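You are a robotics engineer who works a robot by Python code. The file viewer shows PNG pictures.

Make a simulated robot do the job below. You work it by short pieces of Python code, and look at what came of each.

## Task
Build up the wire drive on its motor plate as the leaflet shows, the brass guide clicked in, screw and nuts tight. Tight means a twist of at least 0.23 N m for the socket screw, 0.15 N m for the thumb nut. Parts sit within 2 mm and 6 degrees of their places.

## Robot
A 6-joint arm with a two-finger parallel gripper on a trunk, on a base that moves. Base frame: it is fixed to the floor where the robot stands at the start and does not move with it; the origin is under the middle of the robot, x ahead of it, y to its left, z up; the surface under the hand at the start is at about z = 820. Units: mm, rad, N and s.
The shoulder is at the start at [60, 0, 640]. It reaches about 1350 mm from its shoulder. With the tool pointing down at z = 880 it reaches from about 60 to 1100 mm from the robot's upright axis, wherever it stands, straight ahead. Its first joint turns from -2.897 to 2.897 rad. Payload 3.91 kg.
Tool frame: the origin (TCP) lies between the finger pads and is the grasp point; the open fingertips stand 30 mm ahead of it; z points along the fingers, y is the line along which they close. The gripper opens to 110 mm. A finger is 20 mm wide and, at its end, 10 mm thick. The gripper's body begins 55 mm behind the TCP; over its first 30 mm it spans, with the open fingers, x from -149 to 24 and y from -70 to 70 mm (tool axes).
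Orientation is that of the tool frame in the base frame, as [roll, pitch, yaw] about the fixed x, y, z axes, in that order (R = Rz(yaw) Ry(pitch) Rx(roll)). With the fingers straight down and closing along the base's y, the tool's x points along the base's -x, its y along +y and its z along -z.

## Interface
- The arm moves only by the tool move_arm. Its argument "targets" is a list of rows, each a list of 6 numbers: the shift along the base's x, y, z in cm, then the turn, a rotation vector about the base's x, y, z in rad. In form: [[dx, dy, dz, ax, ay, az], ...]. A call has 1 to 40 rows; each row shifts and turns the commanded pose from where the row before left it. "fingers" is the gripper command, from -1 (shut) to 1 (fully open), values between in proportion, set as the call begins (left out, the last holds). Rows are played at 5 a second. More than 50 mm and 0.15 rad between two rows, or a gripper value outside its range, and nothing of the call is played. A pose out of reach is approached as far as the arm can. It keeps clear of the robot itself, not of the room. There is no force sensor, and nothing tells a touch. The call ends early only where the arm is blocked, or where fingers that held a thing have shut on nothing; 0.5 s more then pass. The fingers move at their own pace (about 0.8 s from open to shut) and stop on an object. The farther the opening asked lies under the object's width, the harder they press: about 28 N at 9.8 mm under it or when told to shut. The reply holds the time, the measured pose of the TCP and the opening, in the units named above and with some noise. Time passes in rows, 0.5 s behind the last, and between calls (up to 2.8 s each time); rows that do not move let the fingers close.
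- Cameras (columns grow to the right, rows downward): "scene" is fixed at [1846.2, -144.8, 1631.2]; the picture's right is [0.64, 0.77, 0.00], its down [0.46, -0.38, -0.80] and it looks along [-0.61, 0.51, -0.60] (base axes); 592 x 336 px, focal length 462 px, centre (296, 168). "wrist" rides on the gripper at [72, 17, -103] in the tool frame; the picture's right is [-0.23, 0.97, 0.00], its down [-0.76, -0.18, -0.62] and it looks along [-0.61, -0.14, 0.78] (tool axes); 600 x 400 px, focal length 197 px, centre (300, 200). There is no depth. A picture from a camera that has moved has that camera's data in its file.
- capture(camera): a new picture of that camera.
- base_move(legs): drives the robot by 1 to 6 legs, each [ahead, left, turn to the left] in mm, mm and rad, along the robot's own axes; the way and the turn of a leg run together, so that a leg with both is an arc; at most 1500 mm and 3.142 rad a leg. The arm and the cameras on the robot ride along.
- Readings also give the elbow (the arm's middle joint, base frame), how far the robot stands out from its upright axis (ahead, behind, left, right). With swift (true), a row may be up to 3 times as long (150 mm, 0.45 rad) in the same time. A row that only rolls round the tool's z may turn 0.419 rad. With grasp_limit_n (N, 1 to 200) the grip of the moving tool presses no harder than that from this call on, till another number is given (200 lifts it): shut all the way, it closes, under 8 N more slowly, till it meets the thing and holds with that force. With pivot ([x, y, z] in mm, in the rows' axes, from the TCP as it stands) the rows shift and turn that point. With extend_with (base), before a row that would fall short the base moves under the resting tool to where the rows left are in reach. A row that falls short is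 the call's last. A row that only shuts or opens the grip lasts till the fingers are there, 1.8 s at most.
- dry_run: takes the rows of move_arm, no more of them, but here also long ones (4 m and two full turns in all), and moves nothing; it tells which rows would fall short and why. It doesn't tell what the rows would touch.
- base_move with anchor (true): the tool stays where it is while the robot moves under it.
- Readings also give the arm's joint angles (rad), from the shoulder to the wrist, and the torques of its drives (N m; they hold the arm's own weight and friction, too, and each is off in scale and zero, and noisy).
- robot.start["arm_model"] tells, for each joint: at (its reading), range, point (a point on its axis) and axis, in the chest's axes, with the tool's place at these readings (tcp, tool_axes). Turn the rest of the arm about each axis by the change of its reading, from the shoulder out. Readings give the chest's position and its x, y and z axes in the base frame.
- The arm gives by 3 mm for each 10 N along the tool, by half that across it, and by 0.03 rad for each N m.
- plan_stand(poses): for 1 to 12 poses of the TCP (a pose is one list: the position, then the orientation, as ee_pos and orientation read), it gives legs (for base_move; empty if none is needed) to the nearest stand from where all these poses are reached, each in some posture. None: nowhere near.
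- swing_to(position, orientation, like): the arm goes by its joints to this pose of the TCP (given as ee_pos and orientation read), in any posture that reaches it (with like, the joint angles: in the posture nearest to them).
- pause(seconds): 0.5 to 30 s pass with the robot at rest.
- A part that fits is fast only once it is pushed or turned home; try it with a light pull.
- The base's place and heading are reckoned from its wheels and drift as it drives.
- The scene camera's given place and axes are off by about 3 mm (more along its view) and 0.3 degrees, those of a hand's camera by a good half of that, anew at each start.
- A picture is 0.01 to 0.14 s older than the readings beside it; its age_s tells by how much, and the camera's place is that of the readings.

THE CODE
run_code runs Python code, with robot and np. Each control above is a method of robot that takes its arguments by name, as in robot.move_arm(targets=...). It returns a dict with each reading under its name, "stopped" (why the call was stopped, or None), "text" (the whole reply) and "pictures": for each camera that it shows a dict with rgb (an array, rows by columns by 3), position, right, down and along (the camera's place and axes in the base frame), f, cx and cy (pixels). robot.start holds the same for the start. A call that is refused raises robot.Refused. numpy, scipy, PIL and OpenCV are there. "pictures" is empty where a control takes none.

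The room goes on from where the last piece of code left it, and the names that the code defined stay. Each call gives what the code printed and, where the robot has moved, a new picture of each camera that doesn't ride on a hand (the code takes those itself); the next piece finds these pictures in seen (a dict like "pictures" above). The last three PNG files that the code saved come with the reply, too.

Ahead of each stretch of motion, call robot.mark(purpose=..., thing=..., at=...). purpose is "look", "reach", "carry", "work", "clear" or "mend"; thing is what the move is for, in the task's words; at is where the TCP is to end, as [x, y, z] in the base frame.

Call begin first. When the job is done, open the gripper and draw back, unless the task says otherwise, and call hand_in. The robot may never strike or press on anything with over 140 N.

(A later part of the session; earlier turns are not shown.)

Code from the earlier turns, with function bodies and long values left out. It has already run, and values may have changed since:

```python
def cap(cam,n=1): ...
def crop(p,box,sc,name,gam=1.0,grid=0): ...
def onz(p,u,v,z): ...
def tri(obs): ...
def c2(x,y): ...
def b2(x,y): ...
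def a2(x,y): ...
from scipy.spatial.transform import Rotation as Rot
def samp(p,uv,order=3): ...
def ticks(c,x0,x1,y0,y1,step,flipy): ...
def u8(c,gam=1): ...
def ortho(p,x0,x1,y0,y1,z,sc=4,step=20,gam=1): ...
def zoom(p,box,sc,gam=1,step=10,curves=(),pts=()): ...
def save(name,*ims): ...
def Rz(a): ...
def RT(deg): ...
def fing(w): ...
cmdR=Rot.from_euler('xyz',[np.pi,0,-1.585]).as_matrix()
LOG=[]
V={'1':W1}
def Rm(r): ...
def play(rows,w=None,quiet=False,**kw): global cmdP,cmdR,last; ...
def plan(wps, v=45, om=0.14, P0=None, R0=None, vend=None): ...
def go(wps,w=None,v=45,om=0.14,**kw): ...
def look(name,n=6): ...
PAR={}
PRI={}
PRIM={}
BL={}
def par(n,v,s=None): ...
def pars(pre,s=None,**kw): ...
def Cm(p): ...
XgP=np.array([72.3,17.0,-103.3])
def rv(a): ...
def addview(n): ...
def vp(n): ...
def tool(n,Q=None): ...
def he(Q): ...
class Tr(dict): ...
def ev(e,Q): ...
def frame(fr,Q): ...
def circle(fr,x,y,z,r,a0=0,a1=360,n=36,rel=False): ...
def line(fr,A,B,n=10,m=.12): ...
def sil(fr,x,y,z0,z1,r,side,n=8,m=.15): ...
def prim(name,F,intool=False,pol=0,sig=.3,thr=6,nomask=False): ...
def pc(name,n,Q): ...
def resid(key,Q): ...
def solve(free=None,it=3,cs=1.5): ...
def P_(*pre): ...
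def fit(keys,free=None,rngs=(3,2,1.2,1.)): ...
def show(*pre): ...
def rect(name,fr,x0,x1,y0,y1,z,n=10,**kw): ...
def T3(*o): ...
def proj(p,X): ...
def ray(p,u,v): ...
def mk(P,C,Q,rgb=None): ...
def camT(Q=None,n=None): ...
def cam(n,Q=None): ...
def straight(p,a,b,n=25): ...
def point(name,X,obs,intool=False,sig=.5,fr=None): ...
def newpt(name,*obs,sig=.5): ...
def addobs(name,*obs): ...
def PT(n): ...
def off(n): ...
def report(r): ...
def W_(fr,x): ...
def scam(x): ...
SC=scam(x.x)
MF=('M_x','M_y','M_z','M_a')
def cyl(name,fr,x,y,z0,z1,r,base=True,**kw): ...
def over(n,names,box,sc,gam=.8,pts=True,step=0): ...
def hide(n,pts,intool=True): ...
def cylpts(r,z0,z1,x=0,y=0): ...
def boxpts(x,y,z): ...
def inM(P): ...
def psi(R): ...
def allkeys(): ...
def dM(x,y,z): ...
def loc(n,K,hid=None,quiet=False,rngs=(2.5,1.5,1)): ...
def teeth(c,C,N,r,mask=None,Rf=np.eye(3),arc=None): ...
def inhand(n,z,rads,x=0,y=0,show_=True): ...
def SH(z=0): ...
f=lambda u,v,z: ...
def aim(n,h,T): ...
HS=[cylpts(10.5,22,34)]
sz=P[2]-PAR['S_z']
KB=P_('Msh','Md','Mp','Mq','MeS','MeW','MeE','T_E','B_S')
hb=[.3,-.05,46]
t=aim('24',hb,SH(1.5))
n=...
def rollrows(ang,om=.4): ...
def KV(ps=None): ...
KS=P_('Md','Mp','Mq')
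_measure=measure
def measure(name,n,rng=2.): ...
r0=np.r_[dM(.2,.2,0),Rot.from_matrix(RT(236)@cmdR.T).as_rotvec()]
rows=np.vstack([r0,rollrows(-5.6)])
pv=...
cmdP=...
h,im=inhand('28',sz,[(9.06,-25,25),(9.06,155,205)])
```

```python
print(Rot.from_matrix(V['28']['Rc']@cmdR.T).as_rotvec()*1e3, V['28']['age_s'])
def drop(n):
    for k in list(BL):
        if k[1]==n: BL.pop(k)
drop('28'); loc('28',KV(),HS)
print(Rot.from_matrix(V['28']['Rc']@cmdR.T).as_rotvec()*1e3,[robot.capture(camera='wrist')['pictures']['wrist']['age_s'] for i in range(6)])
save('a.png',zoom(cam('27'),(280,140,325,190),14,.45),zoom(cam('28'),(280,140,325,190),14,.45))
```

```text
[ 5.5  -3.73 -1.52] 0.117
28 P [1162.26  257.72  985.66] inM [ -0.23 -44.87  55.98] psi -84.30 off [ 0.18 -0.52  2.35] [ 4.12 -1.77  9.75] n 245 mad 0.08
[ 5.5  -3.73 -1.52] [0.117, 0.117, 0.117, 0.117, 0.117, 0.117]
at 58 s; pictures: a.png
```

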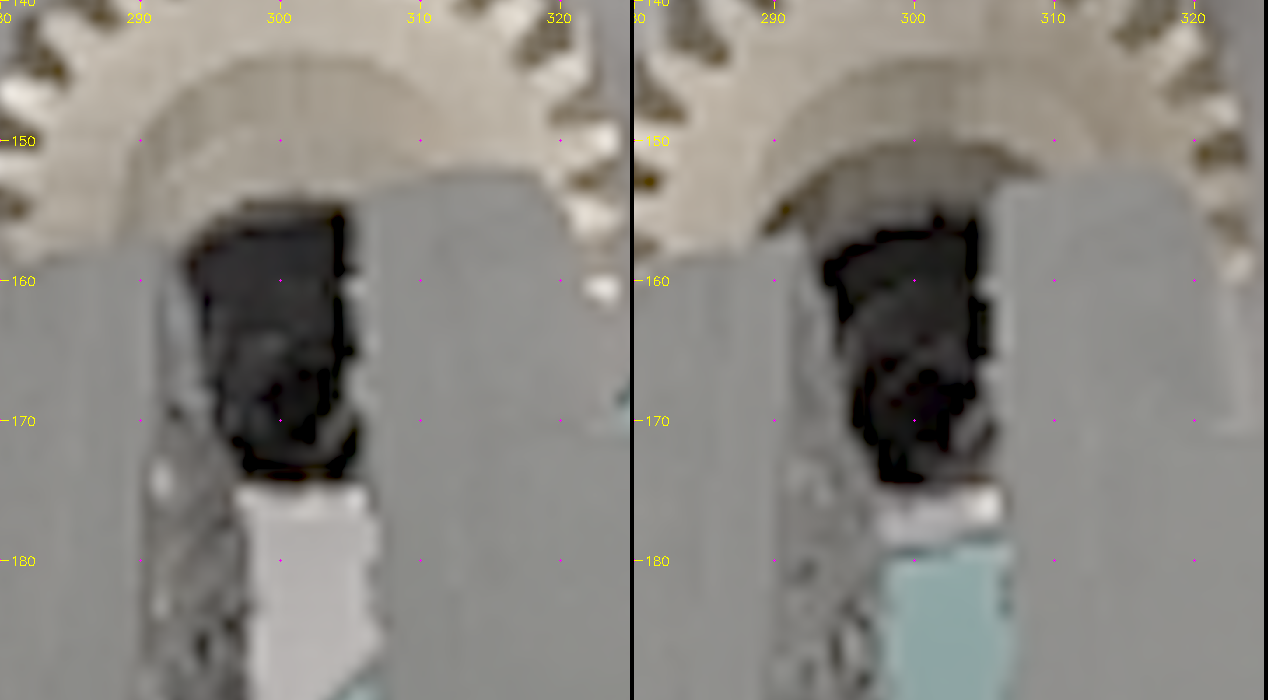

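```python
PRI['v28_5']=(0,15)
Z=[0]*6
AX=SH()[:2]-[.65,-.3]
def rewind(w,up,down,ang=5.6,xy=None):
    d=np.r_[(xy-cmdP[:2]) if xy is not None else [0,0],up,0,0,0]
    play(np.vstack([Z,d,rollrows(ang),[0,0,-down,0,0,0]]),w=w)
def stroke(press,ang=5.6):
    play(np.vstack([Z,[0,0,-press,0,0,0],rollrows(-ang),Z]),w=0)
rewind(15,1.3,.5,xy=AX); loc('29',KV(),HS)
stroke(1.2); loc('30',KV(),HS)
save('a.png',zoom(cam('29'),(275,135,330,190),12,.5),zoom(cam('30'),(275,135,330,190),12,.5))
```

```text
t 62.3 cmd [1161.76  258.63  984.11] err [ 1.14 -0.53  0.59] mrad [-0.23 -0.34  0.62] open 14.7 q7 -2.794 tq [-0.33, -20.56, 1.63, -21.23, 0.47, 0.19, -0.19] 
29 P [1162.38  258.11  985.46] inM [ -0.06 -44.5   55.78] psi -124.01 off [ 0.62 -0.52  1.35] [-1.52 -0.42 -0.21] n 234 mad 0.08
t 66.6 cmd [1161.76  258.63  982.91] err [ 1.04 -0.13  2.59] mrad [ 1.32 -3.49 -1.57] open 8.9 q7 2.81 tq [0.67, -20.36, 1.78, -20.51, 0.1, 0.07, -0.33] 
30 P [1162.19  258.05  984.6 ] inM [ -0.25 -44.54  54.91] psi -84.91 off [ 0.43 -0.58  1.68] [-0.72 -3.09 -1.01] n 245 mad 0.08
at 67 s; pictures: scene, a.png
```

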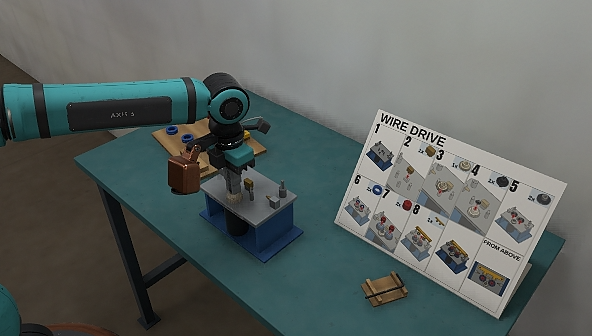

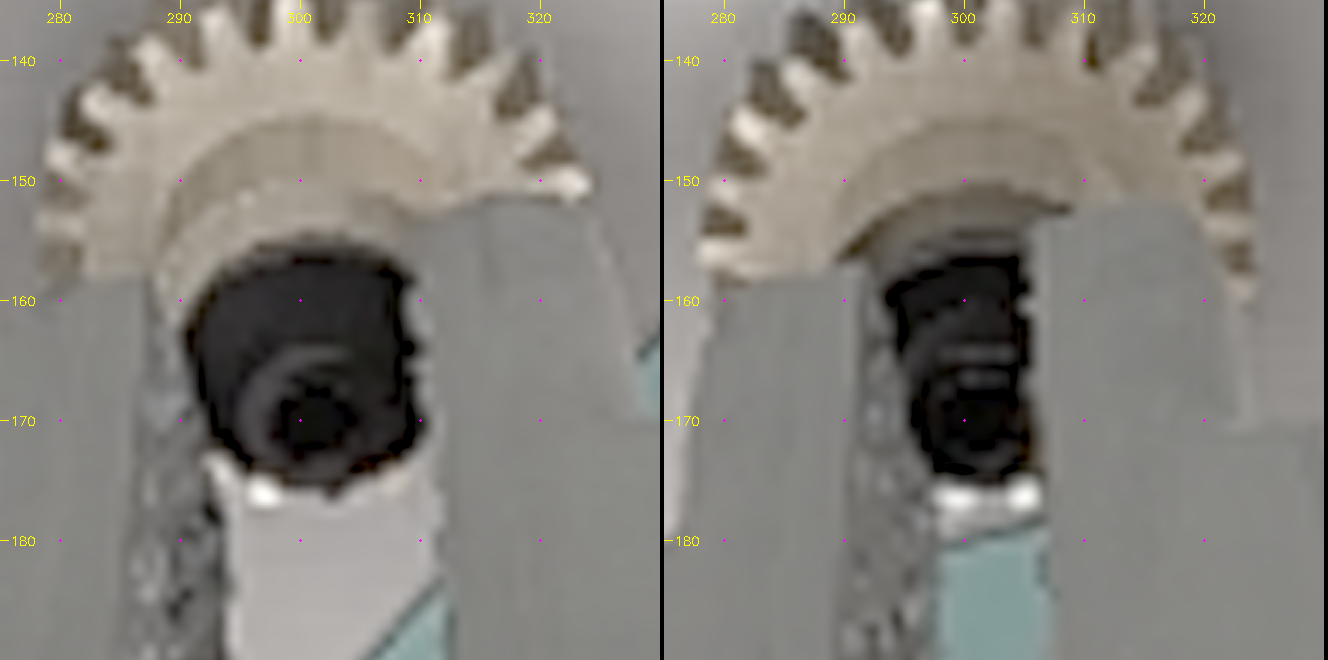

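```python
def rewind(w,up,down=0,ang=5.6,xy=None):
    d=np.r_[(xy-cmdP[:2]) if xy is not None else [0,0],up,0,0,0.06]
    play(np.vstack([Z,d,rollrows(ang-.06),[0,0,-down,0,0,0]]),w=w)
def stroke(press,ang=5.6):
    play(np.vstack([Z,[0,0,-press,0,0,-.06],rollrows(-ang+.06),Z]),w=0)
rewind(15,.5); loc('31',KV(),HS)
stroke(1.2); loc('32',KV(),HS)
if tool('31')[0][2]-tool('32')[0][2]>.7 and off('32')[1][2]<1.5:
    rewind(15,.3); loc('33',KV(),HS)
    stroke(1.2); loc('34',KV(),HS)
save('a.png',*[zoom(cam(n),(275,135,330,190),8,.5) for n in ('31','32','33','34') if n in V])
```

```text
t 71.1 cmd [1161.76  258.63  983.41] err [ 0.94 -0.03  2.29] mrad [-3.38  0.35  1.62] open 14.8 q7 -2.796 tq [-1.04, -20.66, 1.23, -21.8, 0.25, 0.12, -0.35] 
31 P [1162.27  258.33  984.84] inM [ -0.15 -44.27  55.15] psi -124.13 off [ 0.5  -0.3   1.42] [-2.32  1.68 -2.25] n 231 mad 0.09
t 75.4 cmd [1161.76  258.63  982.21] err [ 1.04 -0.83  1.69] mrad [-1.77 -2.76 -5.57] open 9.0 q7 2.812 tq [0.58, -21.34, 1.58, -21.66, -0.01, -0.17, -0.41] 
32 P [1162.22  258.16  983.88] inM [ -0.21 -44.43  54.2 ] psi -84.98 off [ 0.46 -0.47  1.67] [-2.12 -1.87 -2.23] n 242 mad 0.09
t 79.6 cmd [1161.76  258.63  982.51] err [ 1.24 -0.93  1.59] mrad [0.06 1.88 6.61] open 15.0 q7 -2.801 tq [1.09, -18.69, 0.1, -20.12, 0.23, -0.18, -0.32] 
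33 P [1162.47  258.11  984.22] inM [  0.03 -44.51  54.53] psi -123.91 off [ 0.7  -0.52  1.7 ] [-2.    1.39  1.53] n 234 mad 0.08
t 83.9 cmd [1161.76  258.63  981.31] err [ 1.54 -1.33  1.29] mrad [ 5.31 -3.11  6.42] open 8.3 q7 2.801 tq [-0.54, -19.23, 1.73, -19.47, 0.37, -0.01, -0.4] 
34 P [1162.23  258.08  983.25] inM [ -0.21 -44.51  53.56] psi -83.81 off [ 0.47 -0.55  1.93] [ 2.77 -2.24 18.2 ] n 244 mad 0.09
at 84 s; pictures: scene, a.png
```

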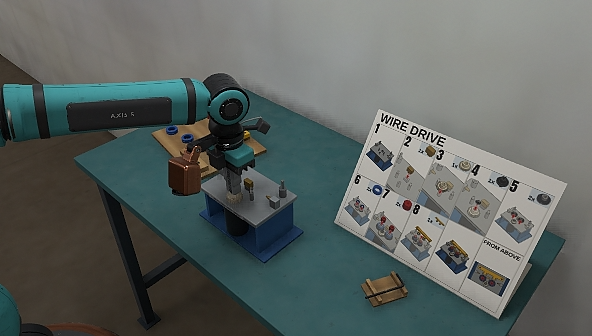

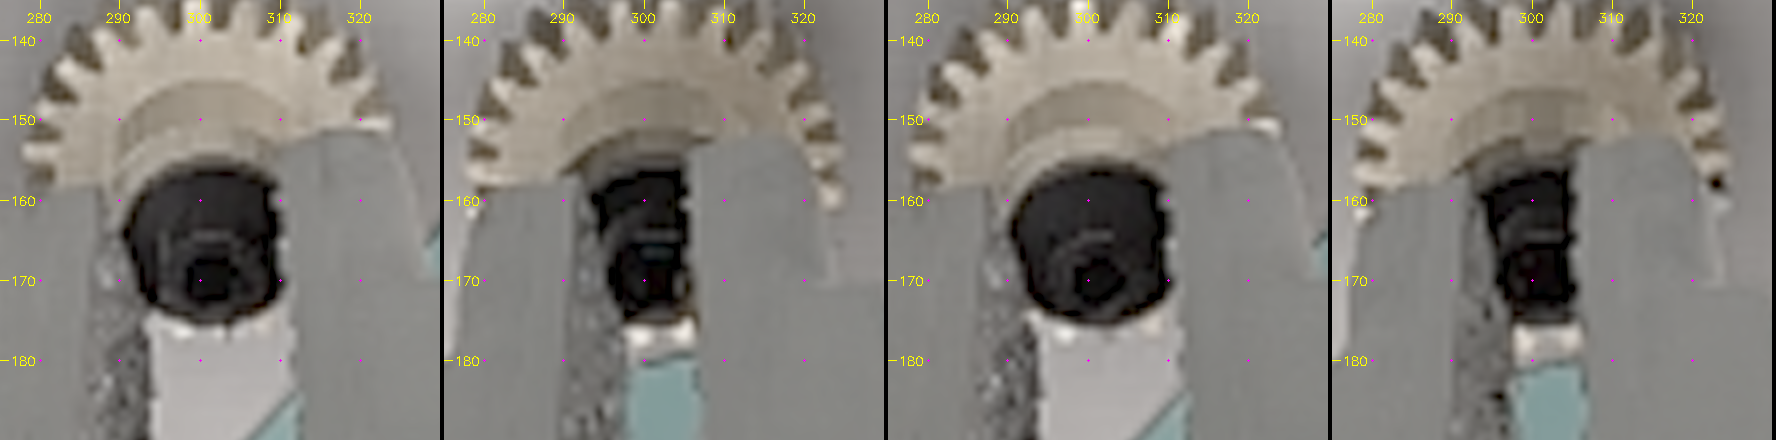

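```python
def wait(s=.5,quiet=False):
    global last
    r=robot.pause(seconds=s); last={k:v for k,v in r.items() if k!='pictures'}; LOG.append((last,cmdP.copy(),cmdR.copy()))
    if not quiet: report(r)
    return r['joint torques'][6]
print(V['34']['age_s'],V['32']['age_s'],V['30']['age_s'],Rot.from_matrix(V['34']['Rc']@cmdR.T).as_rotvec()*1e3)
PRI['v34_5']=(0,15)
tq=np.array([l[0]['joint torques'][6] for l in LOG]); print(tq,tq.mean(),tq.std())
wait(); wait(); loc('35',KV(),HS)
```

```text
0.117 0.088 0.094 [ 3.14 -1.78  6.46]
[-0.38 -0.36 -0.45 -0.43 -0.43 -0.26 -0.5  -0.41 -0.31 -0.25 -0.35 -0.32 -0.33 -0.32 -0.23 -0.31 -0.45 -0.34 -0.45 -0.45 -0.47 -0.26 -0.43 -0.38 -0.3  -0.36
 -0.39 -0.33 -0.45 -0.19 -0.33 -0.35 -0.41 -0.32 -0.4 ] -0.3628571428571429 0.07358460353600486
t 84.4 cmd [1161.76  258.63  981.31] err [ 1.54 -1.33  1.29] mrad [ 3.13 -1.31  4.43] open 8.3 q7 2.803 tq [0.45, -18.81, 1.8, -19.21, 0.5, -0.03, -0.25] 
t 84.9 cmd [1161.76  258.63  981.31] err [ 1.54 -1.33  1.29] mrad [ 3.13 -1.31  4.43] open 8.3 q7 2.803 tq [0.88, -17.94, 3.41, -19.4, 0.26, 0.1, -0.35] 
35 P [1162.2   258.17  983.25] inM [ -0.23 -44.42  53.56] psi -84.54 off [ 0.44 -0.46  1.93] [ 1.38 -2.4   5.61] n 247 mad 0.08
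at 85 s; pictures: scene
```

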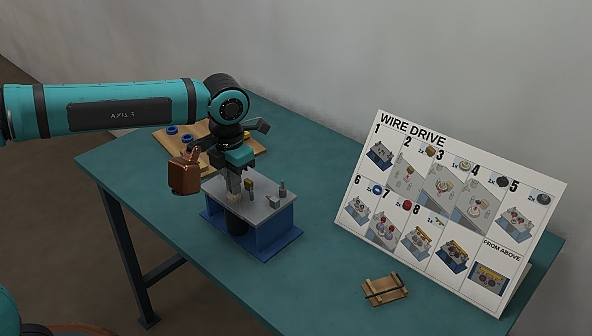

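```python
drop('34'); drop('28')
rewind(15,.2); loc('36',KV(),HS)
stroke(1.0); loc('37',KV(),HS)
save('a.png',*[zoom(cam(n),(275,135,330,190),10,.5) for n in ('36','37') if n in V])
```

```text
t 89.3 cmd [1161.76  258.63  981.51] err [ 2.04 -1.33  1.49] mrad [-5.05 -2.14  3.62] open 14.5 q7 -2.798 tq [-0.96, -19.68, 1.28, -19.3, 0.26, 0.01, -0.45] 
36 P [1162.67  258.26  983.67] inM [  0.24 -44.39  53.98] psi -123.66 off [ 0.91 -0.38  2.15] [-4.51 -2.25  5.9 ] n 233 mad 0.07
t 93.7 cmd [1161.76  258.63  980.51] err [ 1.64 -1.13  1.59] mrad [ 0.05 -0.59  3.43] open 8.5 q7 2.801 tq [2.35, -21.22, 1.8, -18.31, -0.17, 0.46, -0.58] 
37 P [1162.29  258.33  982.79] inM [ -0.13 -44.27  53.1 ] psi -84.40 off [ 0.52 -0.3   2.27] [-1.22  0.92  7.93] n 241 mad 0.10
at 94 s; pictures: scene, a.png
```

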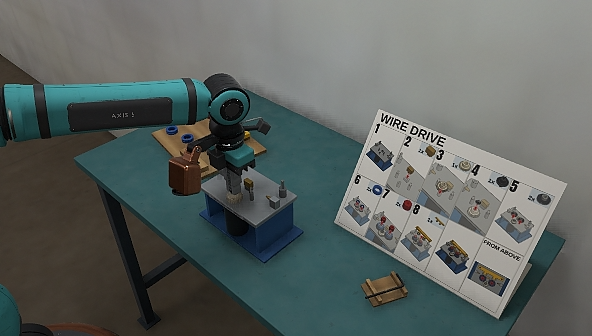

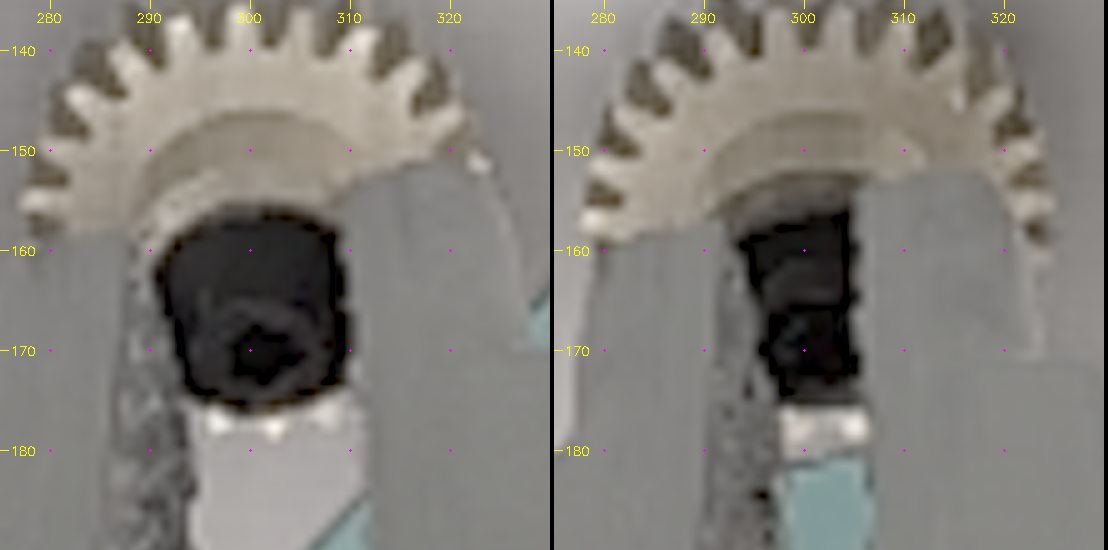

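```python
c0=SH(); ims=[]; ims2=[]
for n in ('29','31','33','36','37'):
    par('Sz',23,3); par('Sr',9.1,.2)
    prim('Sf',circle(MF,0,'m_sy','Sz','Sr',-50,50,20,True),nomask=True,thr=10); prim('Sb',circle(MF,0,'m_sy','Sz','Sr',140,220,20,True),nomask=True,thr=10)
    fit([('Sf',n),('Sb',n)],free=['Sz','Sr'],rngs=(2,1.5,1)); 
    hh=teeth(cam(n),c0+[0,0,-9.8],24,16.8,V[n]['mask']).mean()
    print(n,PAR['Sz'],PAR['Sr'],'pinion phase',np.degrees(np.angle(hh))/24,abs(hh)); BL.pop(('Sf',n),0); BL.pop(('Sb',n),0)
    p=cam(n); ims.append(ortho(p,c0[0]-20,c0[0]+20,c0[1]-20,c0[1]+20,c0[2]+1.5,9,10,.5))
    p=dict(p); p['rgb']=np.clip(p['rgb']*8,0,255); ims2.append(ortho(p,c0[0]-8,c0[0]+8,c0[1]-8,c0[1]+8,c0[2]+8.5,22,0,.7))
save('a.png',*ims); save('b.png',*ims2)
```

```text
29 24.240777756690175 9.189246827895102 pinion phase 2.7450898892658078 23.206777624525927
31 23.550315326763286 9.191003130416226 pinion phase 2.8248474470052045 23.895637065581667
33 23.095261191126536 9.235228825460416 pinion phase 2.8175781206131525 23.753896026300307
36 22.92964860325101 9.310342964479323 pinion phase 2.665045967985916 25.934584081762225
37 22.275969034636802 8.939253523710002 pinion phase 2.8070704994882245 20.2470246404627
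at 94 s; pictures: a.png, b.png
```

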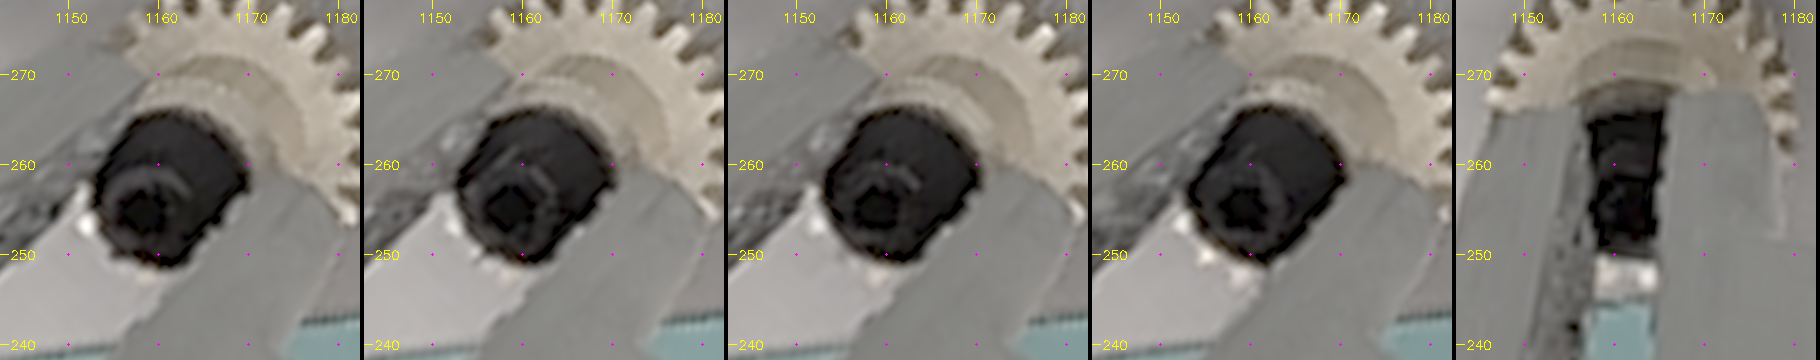

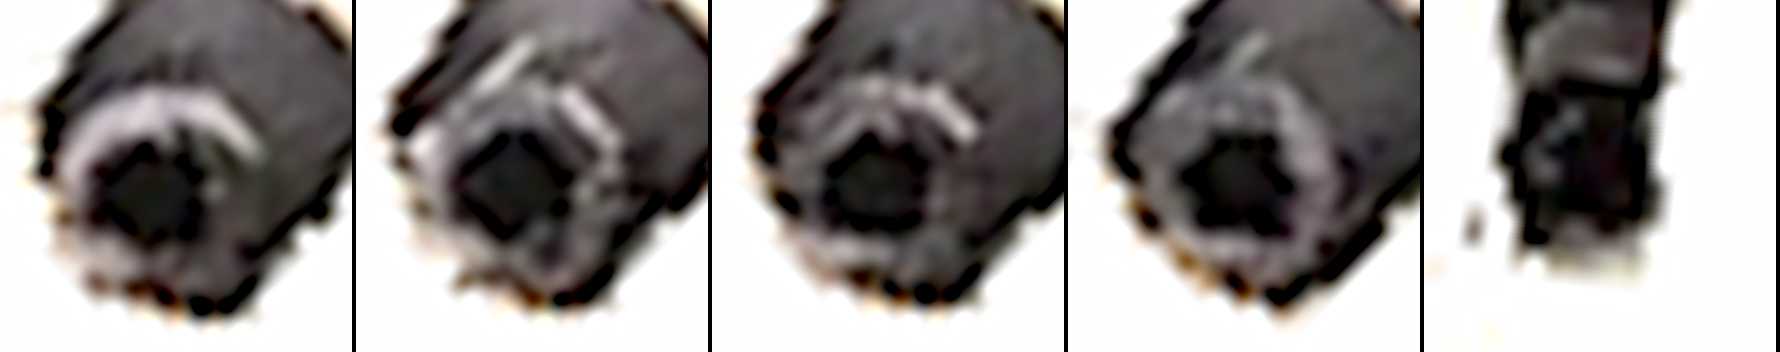

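```python
tq=[wait() for i in range(3)]; print(np.mean(tq+[-.58])); loc('38',KV(),HS)
```

```text
t 94.2 cmd [1161.76  258.63  980.51] err [ 1.64 -1.23  1.59] mrad [0.94 0.68 4.43] open 8.5 q7 2.803 tq [1.98, -19.88, 2.64, -17.52, -0.3, 0.11, -0.39] 
t 94.7 cmd [1161.76  258.63  980.51] err [ 1.64 -1.23  1.59] mrad [0.94 0.68 4.43] open 8.5 q7 2.803 tq [1.83, -19.83, 1.43, -17.72, -0.08, 0.32, -0.44] 
t 95.2 cmd [1161.76  258.63  980.51] err [ 1.64 -1.23  1.59] mrad [0.94 0.68 4.43] open 8.5 q7 2.803 tq [0.9, -19.71, 3.17, -18.73, -0.06, 0.59, -0.38] 
-0.4475
38 P [1162.28  258.32  982.8 ] inM [ -0.13 -44.28  53.11] psi -84.71 off [ 0.52 -0.31  2.28] [0.22 0.61 2.52] n 245 mad 0.08
at 95 s; pictures: scene
```

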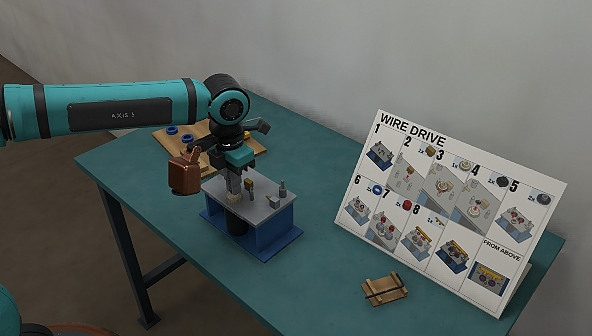

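```python
drop('37')
play([Z,[0,0,.5,0,0,0]],w=26); loc('39',KV(),HS); V['39']['rgb']=cap('wrist',24)['rgb']
play(np.vstack([rollrows(2.8),Z])); loc('40',KV(),HS); V['40']['rgb']=cap('wrist',24)['rgb']
ims=[];ims2=[]
def washer(ns,free):
    par('Sz',22.5,3); par('Sr',9.1,.2); par('Sx',0,1); par('Sy',PAR['m_sy'],1)
    prim('Sf',circle(MF,'Sx','Sy','Sz','Sr',-150,150,40,True),nomask=True,thr=10)
    fit([('Sf',n) for n in ns],free=free,rngs=(2,1.5,1)); print(ns,[round(PAR[k],2) for k in ('Sx','Sy','Sz','Sr')])
    im=[over(n,['Sf'],(275,135,330,190),10,.5) for n in ns]
    for n in ns: BL.pop(('Sf',n),0)
    return im
washer(['39'],['Sz','Sr']); washer(['40'],['Sz','Sr']); ims=washer(['39','40'],['Sx','Sy','Sz','Sr'])
for n in ('39','40'):
    p=dict(cam(n)); p['rgb']=np.clip(p['rgb']*4,0,255); ims2.append(ortho(p,c0[0]-8,c0[0]+8,c0[1]-8,c0[1]+8,c0[2]+8.5,30,0,.7))
save('a.png',*ims); save('b.png',*ims2)
```

```text
t 96.1 cmd [1161.76  258.63  981.01] err [ 1.74 -0.93  1.59] mrad [-1.23  2.49  4.43] open 25.6 q7 2.803 tq [0.49, -19.63, 2.05, -20.97, 0.12, 0.24, -0.24] 
39 P [1162.9   257.85  981.65] inM [  0.42 -44.83  51.96] psi -84.69 off [ 1.13 -0.78  0.63] [-0.87  1.57  2.88] n 238 mad 0.09
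t 98.4 cmd [1161.76  258.63  981.01] err [ 1.14 -1.13  0.49] mrad [0.4  5.67 8.61] open 25.6 q7 -0.005 tq [0.73, -22.15, 1.85, -19.77, 0.34, -0.28, -0.27] 
40 P [1163.12  258.11  982.72] inM [  0.68 -44.59  53.03] psi 75.67 off [ 1.36 -0.52  1.7 ] [-0.73  4.49  1.79] n 278 mad 0.11
['39'] [0.0, -44.29, np.float64(21.69), np.float64(9.0)]
['40'] [0.0, -44.29, np.float64(21.45), np.float64(9.01)]
['39', '40'] [np.float64(-0.0), np.float64(-44.38), np.float64(21.54), np.float64(8.99)]
at 98 s; pictures: scene, a.png, b.png
```

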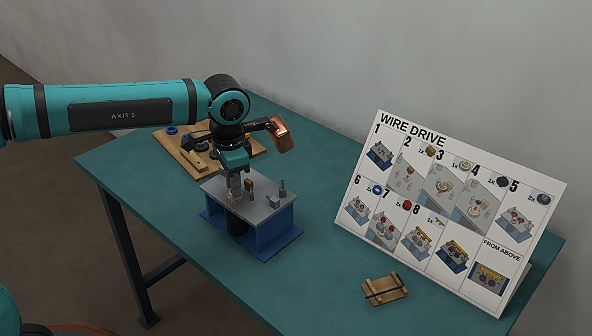

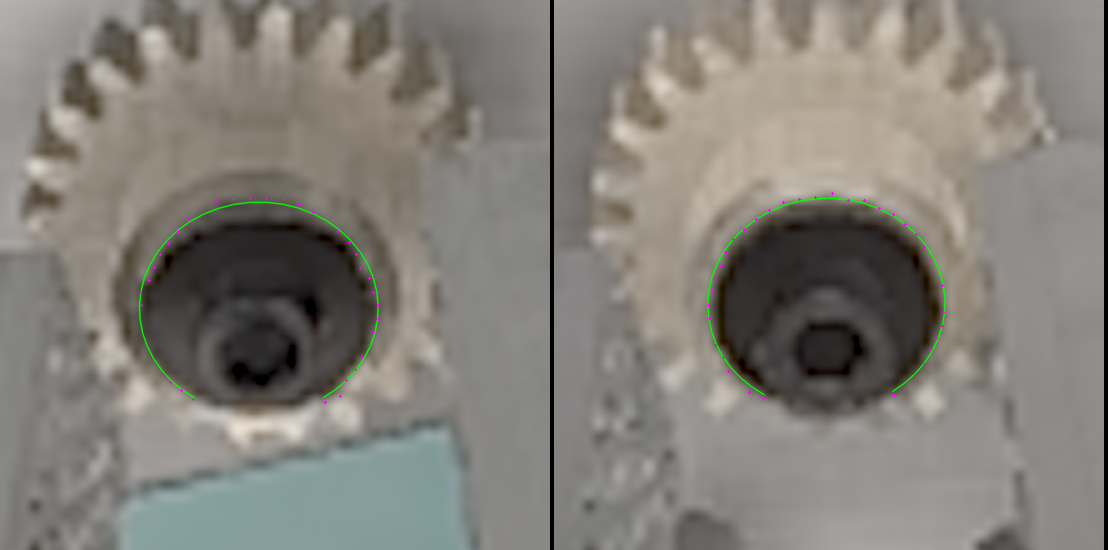

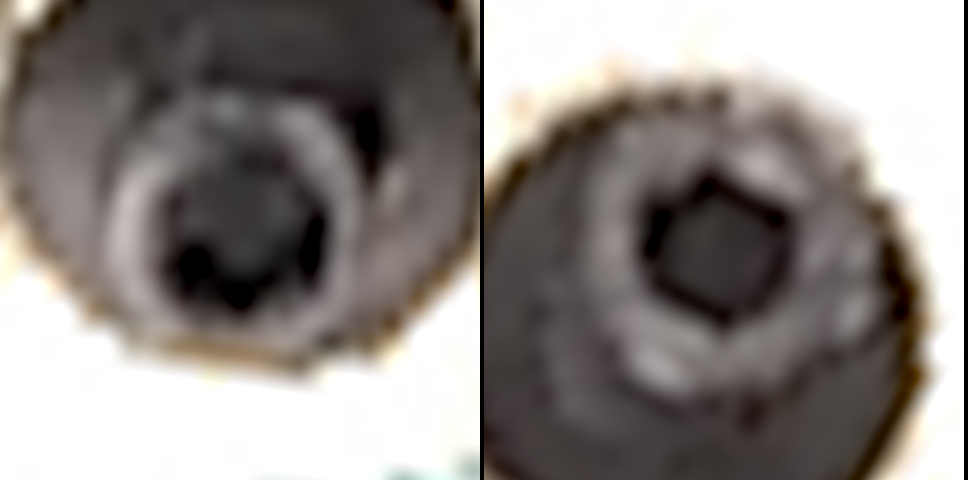

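```python
play(np.vstack([[-.5,.2,0,0,0,0],Z,Z,rollrows(-1.57,.3)]),w=0); loc('41',KV(),HS); drop('41')
play([Z,[0,0,1,0,0,0]],w=26); loc('42',KV(),HS); V['42']['rgb']=cap('wrist',24)['rgb']
ims=washer(['42'],['Sz','Sr']); ims2=[]
for n in ('40','42'):
    p=dict(cam(n)); p['rgb']=np.clip(p['rgb']*4,0,255); ims2.append(ortho(p,c0[0]-8,c0[0]+8,c0[1]-8,c0[1]+8,c0[2]+8.2,30,0,.7))
save('b.png',*ims,*ims2)
```

```text
t 101.2 cmd [1161.26  258.83  981.01] err [ 1.04 -0.63  1.79] mrad [3.73 0.08 0.43] open 8.9 q7 1.576 tq [-0.08, -20.52, 2.38, -20.18, 0.57, 0.07, -0.32] 
41 P [1162.22  258.27  982.65] inM [ -0.2  -44.32  52.96] psi -14.11 off [ 0.96 -0.56  1.63] [ 2.55 -0.03  4.82] n 191 mad 0.09
t 102.3 cmd [1161.26  258.83  982.01] err [ 1.44 -0.63  1.09] mrad [1.79 0.57 0.43] open 25.6 q7 1.574 tq [2.02, -21.43, 1.92, -21.21, 0.13, 0.12, -0.37] 
42 P [1162.25  258.27  983.04] inM [ -0.17 -44.33  53.35] psi -14.26 off [ 0.98 -0.56  1.02] [ 1.05 -0.43  2.08] n 174 mad 0.09
['42'] [0.0, -44.29, np.float64(21.41), np.float64(9.07)]
at 102 s; pictures: scene, b.png
```

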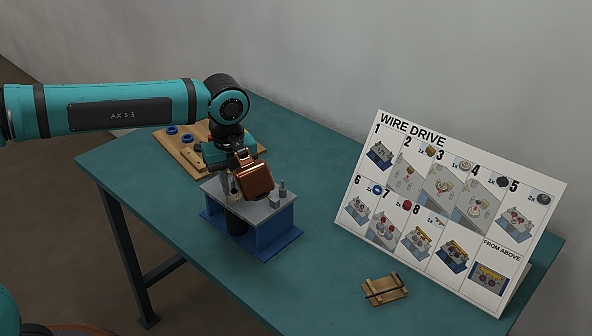

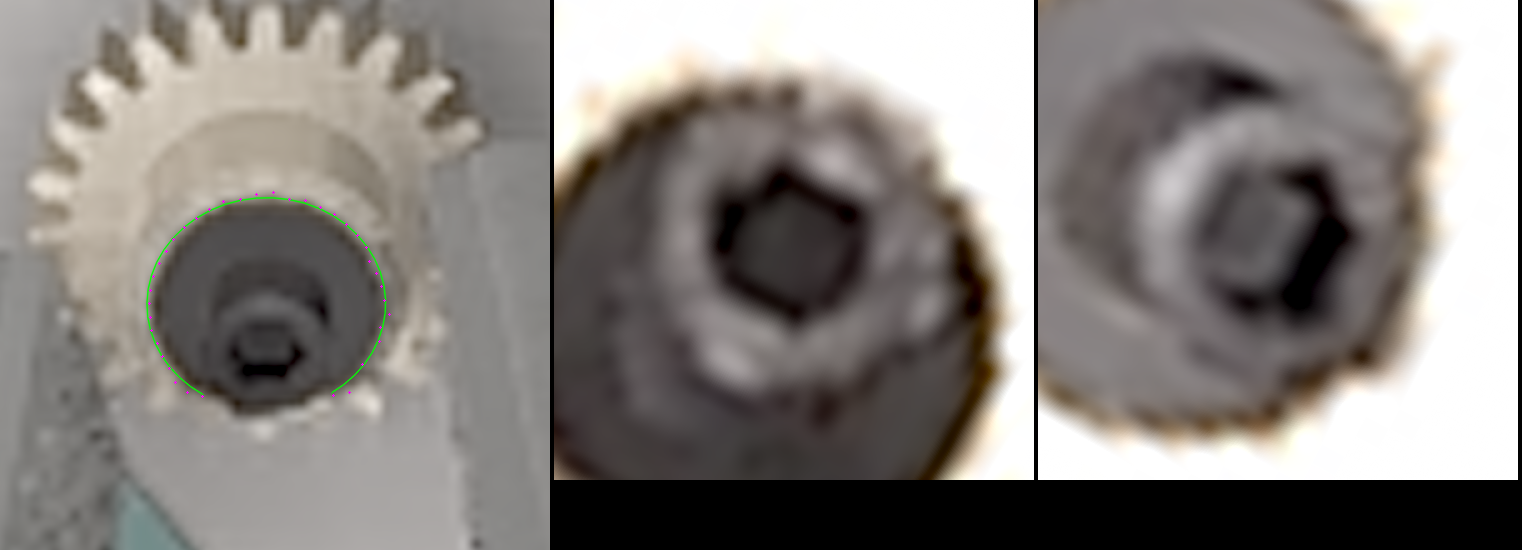

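```python
play(np.vstack([rollrows(4.37)]),w=17); loc('43',KV(),HS)
play(np.vstack([Z,[0,0,-.8,0,0,-.06],rollrows(-2.74),Z]),w=0); loc('44',KV(),HS)
```

```text
t 105.3 cmd [1161.26  258.83  982.01] err [ 1.74 -1.53  0.49] mrad [-0.89 -1.32  4.62] open 16.5 q7 -2.798 tq [0.72, -20.7, 2.3, -20.94, 0.45, 0.26, -0.26] 
43 P [1162.32  258.37  982.63] inM [ -0.08 -44.23  52.94] psi -123.81 off [ 1.06 -0.46  0.62] [ 1.77 -0.63  3.32] n 229 mad 0.08
t 108.2 cmd [1161.26  258.83  981.21] err [ 2.24 -0.23  1.69] mrad [ 0.32 -2.76 -0.39] open 8.3 q7 0.007 tq [-0.37, -20.51, 1.02, -21.53, 0.48, -0.17, -0.29] 
44 P [1162.71  258.9   982.35] inM [  0.36 -43.76  52.67] psi 75.75 off [1.44 0.07 1.14] [1.65 0.88 3.14] n 286 mad 0.09
at 108 s; pictures: scene
```

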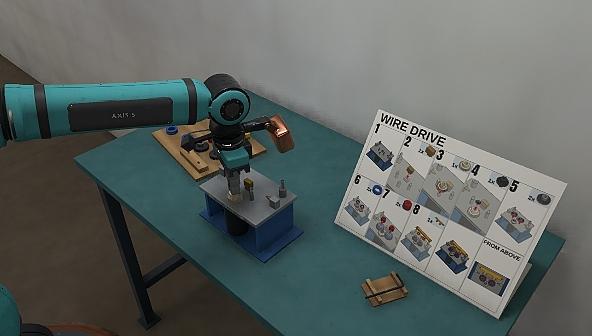

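```python
play([Z,[-.5,-.5,.3,0,0,0]],w=26); loc('45',KV(),HS); V['45']['rgb']=cap('wrist',24)['rgb']
ims=washer(['45'],['Sz','Sr']); ims2=[]
def hexim(n,z=8,g=4):
    p=dict(cam(n)); p['rgb']=np.clip(p['rgb']*g,0,255); return ortho(p,c0[0]-8,c0[0]+8,c0[1]-8,c0[1]+8,c0[2]+z,30,0,.7)
save('b.png',*ims,hexim('44'),hexim('45'))
```

```text
t 108.9 cmd [1160.76  258.33  981.51] err [0.44 0.17 0.99] mrad [-1.61 -2.26 -0.38] open 26.5 q7 0.009 tq [0.9, -21.05, 1.36, -22.02, 0.35, -0.11, -0.35] 
45 P [1161.73  258.49  982.13] inM [ -0.66 -44.04  52.44] psi 75.55 off [0.97 0.16 0.61] [-1.27  1.24 -0.4 ] n 277 mad 0.10
['45'] [0.0, -44.29, np.float64(20.81), np.float64(8.99)]
at 109 s; pictures: scene, b.png
```

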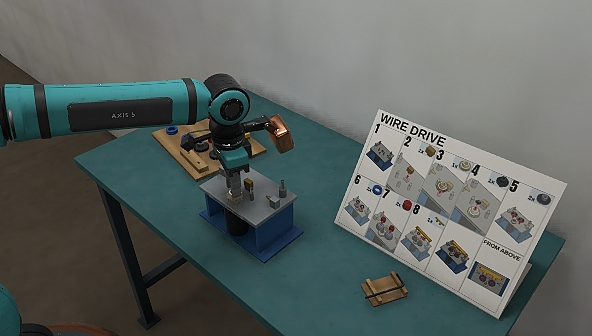

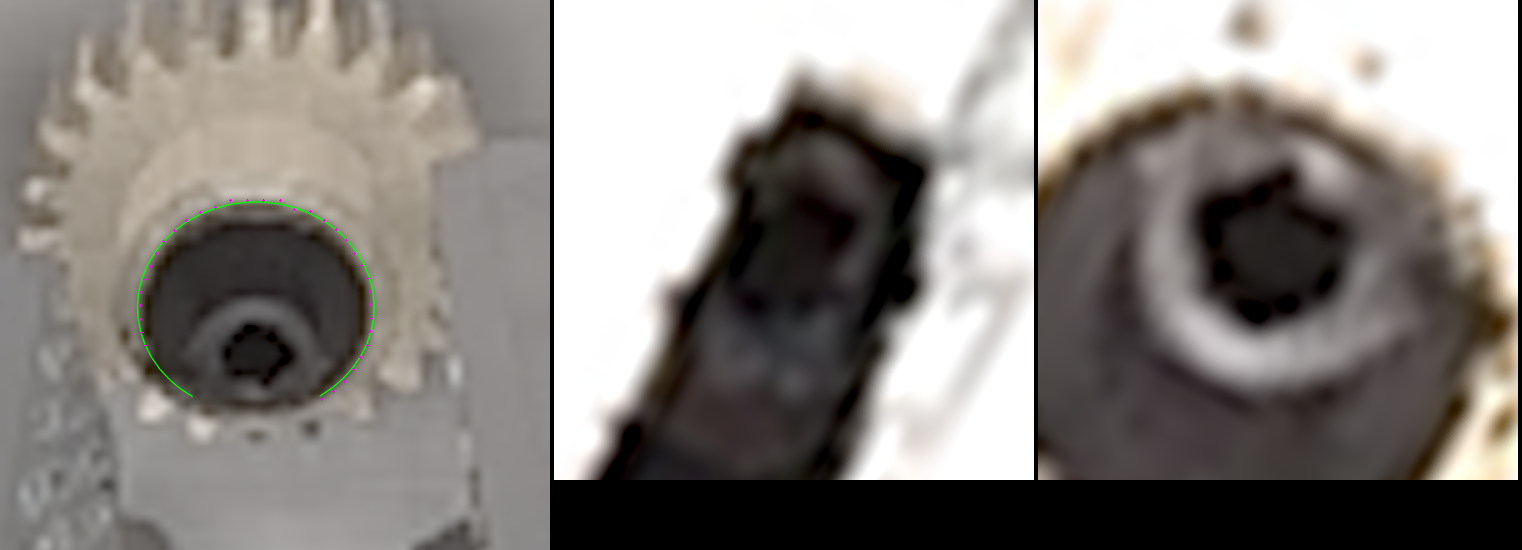

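```python
play(np.vstack([[.5,0,0,0,0,0],Z,Z,[0,0,-.6,0,0,-.06],rollrows(-2.6)]),w=0); loc('46',KV(),HS); drop('46')
wait(); loc('47',KV(),HS)
```

```text
t 112.4 cmd [1161.26  258.33  980.91] err [ 2.14 -0.53  1.49] mrad [-0.69 -5.9  -4.56] open 8.8 q7 2.674 tq [1.23, -22.06, 1.65, -19.79, 0.73, 0.7, -0.38] 
46 P [1162.2   257.99  982.4 ] inM [ -0.26 -44.6   52.71] psi -76.69 off [ 0.93 -0.35  1.48] [-0.26 -7.12  2.56] n 249 mad 0.10
t 112.9 cmd [1161.26  258.33  980.91] err [ 2.14 -0.53  1.49] mrad [-0.69 -5.9  -5.56] open 8.8 q7 2.674 tq [-1.14, -22.37, 0.53, -19.7, 0.72, 0.66, -0.49] 
47 P [1162.16  257.98  982.41] inM [ -0.3  -44.6   52.72] psi -77.04 off [ 0.89 -0.35  1.49] [-0.51 -6.89 -3.53] n 248 mad 0.09
at 113 s; pictures: scene
```

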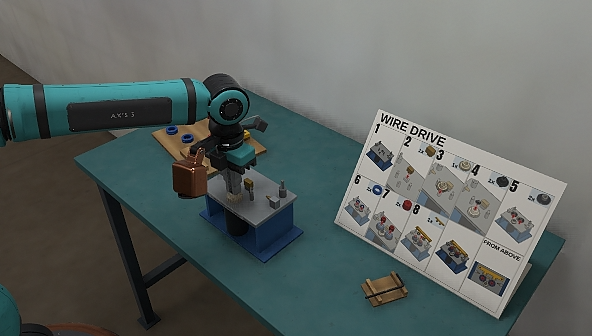

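```python
play([Z,[0,0,.5,0,0,0]],w=26); loc('48',KV(),HS); V['48']['rgb']=cap('wrist',24)['rgb']
ims=washer(['48'],['Sz','Sr'])
for n in ('39','40','42','45','48'):
    hh=teeth(cam(n),c0+[0,0,-9.8],24,16.8,V[n]['mask']).mean(); print(n,'pinion phase',np.degrees(np.angle(hh))/24,abs(hh))
save('b.png',*ims,hexim('39',8.5),hexim('48',7.5))
```

```text
t 113.7 cmd [1161.26  258.33  981.41] err [ 1.84 -0.53  0.89] mrad [ 8.15  0.25 -4.58] open 25.8 q7 2.67 tq [1.02, -20.17, 1.32, -21.48, 0.43, 0.21, -0.26] 
48 P [1161.9   258.02  982.16] inM [ -0.55 -44.53  52.48] psi -77.11 off [ 0.63 -0.31  0.75] [ 3.93  0.21 -4.82] n 251 mad 0.10
['48'] [0.0, -44.29, np.float64(21.1), np.float64(9.02)]
39 pinion phase 2.879245106953306 14.619266862984972
40 pinion phase 2.410668165768302 12.52116380562469
42 pinion phase 2.508489898949125 23.37685776847354
45 pinion phase 2.0322710670085997 12.570713877703518
48 pinion phase 2.612964697923631 15.311355877485362
at 114 s; pictures: scene, b.png
```

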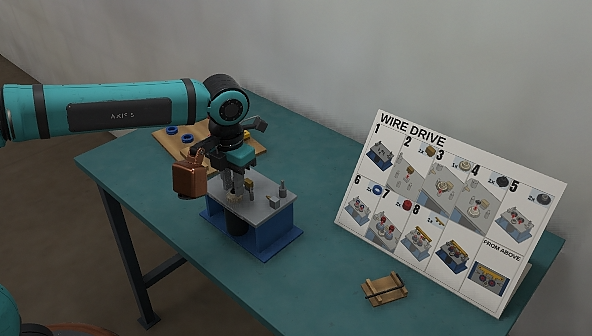

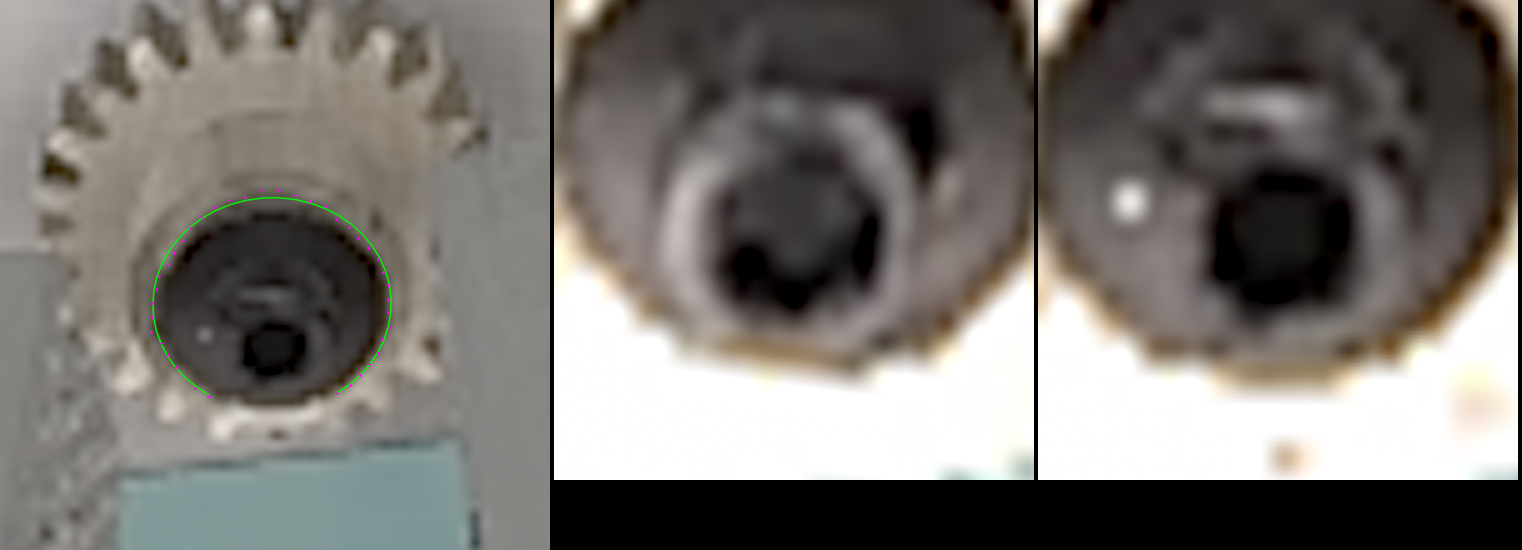

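```python
for n,a,b in [('tip',a2(250,1350),None),('bend',a2(520,1265),('14',120+32/5,40+890/5)),('short',a2(468,1185),('14',120+128/5,40+906/5))]:
    if b: print(n,*tri([(SC,*a),(cam(b[0]),*b[1:])]))
    else: print(n,onz(SC,*a,840))
robot.mark(purpose='reach',thing='hex key',at=[1515,370,865])
go([(cmdP+[0,0,22],None),([1222,240,1008],RT(-45))]); 
loc('49',KV()+['Mp2l','Mp2r']); V['49']['rgb']=cap('wrist',24)['rgb']
save('a.png',over('49',KV(),(0,0,600,250),3)); save('b.png',hexim('49',7.5,2))
```

```text
tip [1506.27  338.51  840.  ]
bend [1538.03  424.37  841.21] [array([ 0.36, -0.53]), array([-0.09, -0.66])]
short [1506.71  438.36  839.  ] [array([ 0.43, -0.66]), array([-0.11, -0.81])]
t 115.5 cmd [1222.  240. 1008.] err [ 2.3 -0.9  0.7] mrad [-3.25 -1.    1.8 ] open 25.8 q7 1.991 tq [0.72, -21.42, 1.97, -22.24, 0.31, 0.14, -0.3] 
49 P [1222.95  239.36 1008.39] inM [ 57.68 -70.71  78.71] psi -45.04 off [ 0.95 -0.64  0.39] [-1.32  0.63 -0.7 ] n 179 mad 0.11
at 116 s; pictures: scene, a.png, b.png
```

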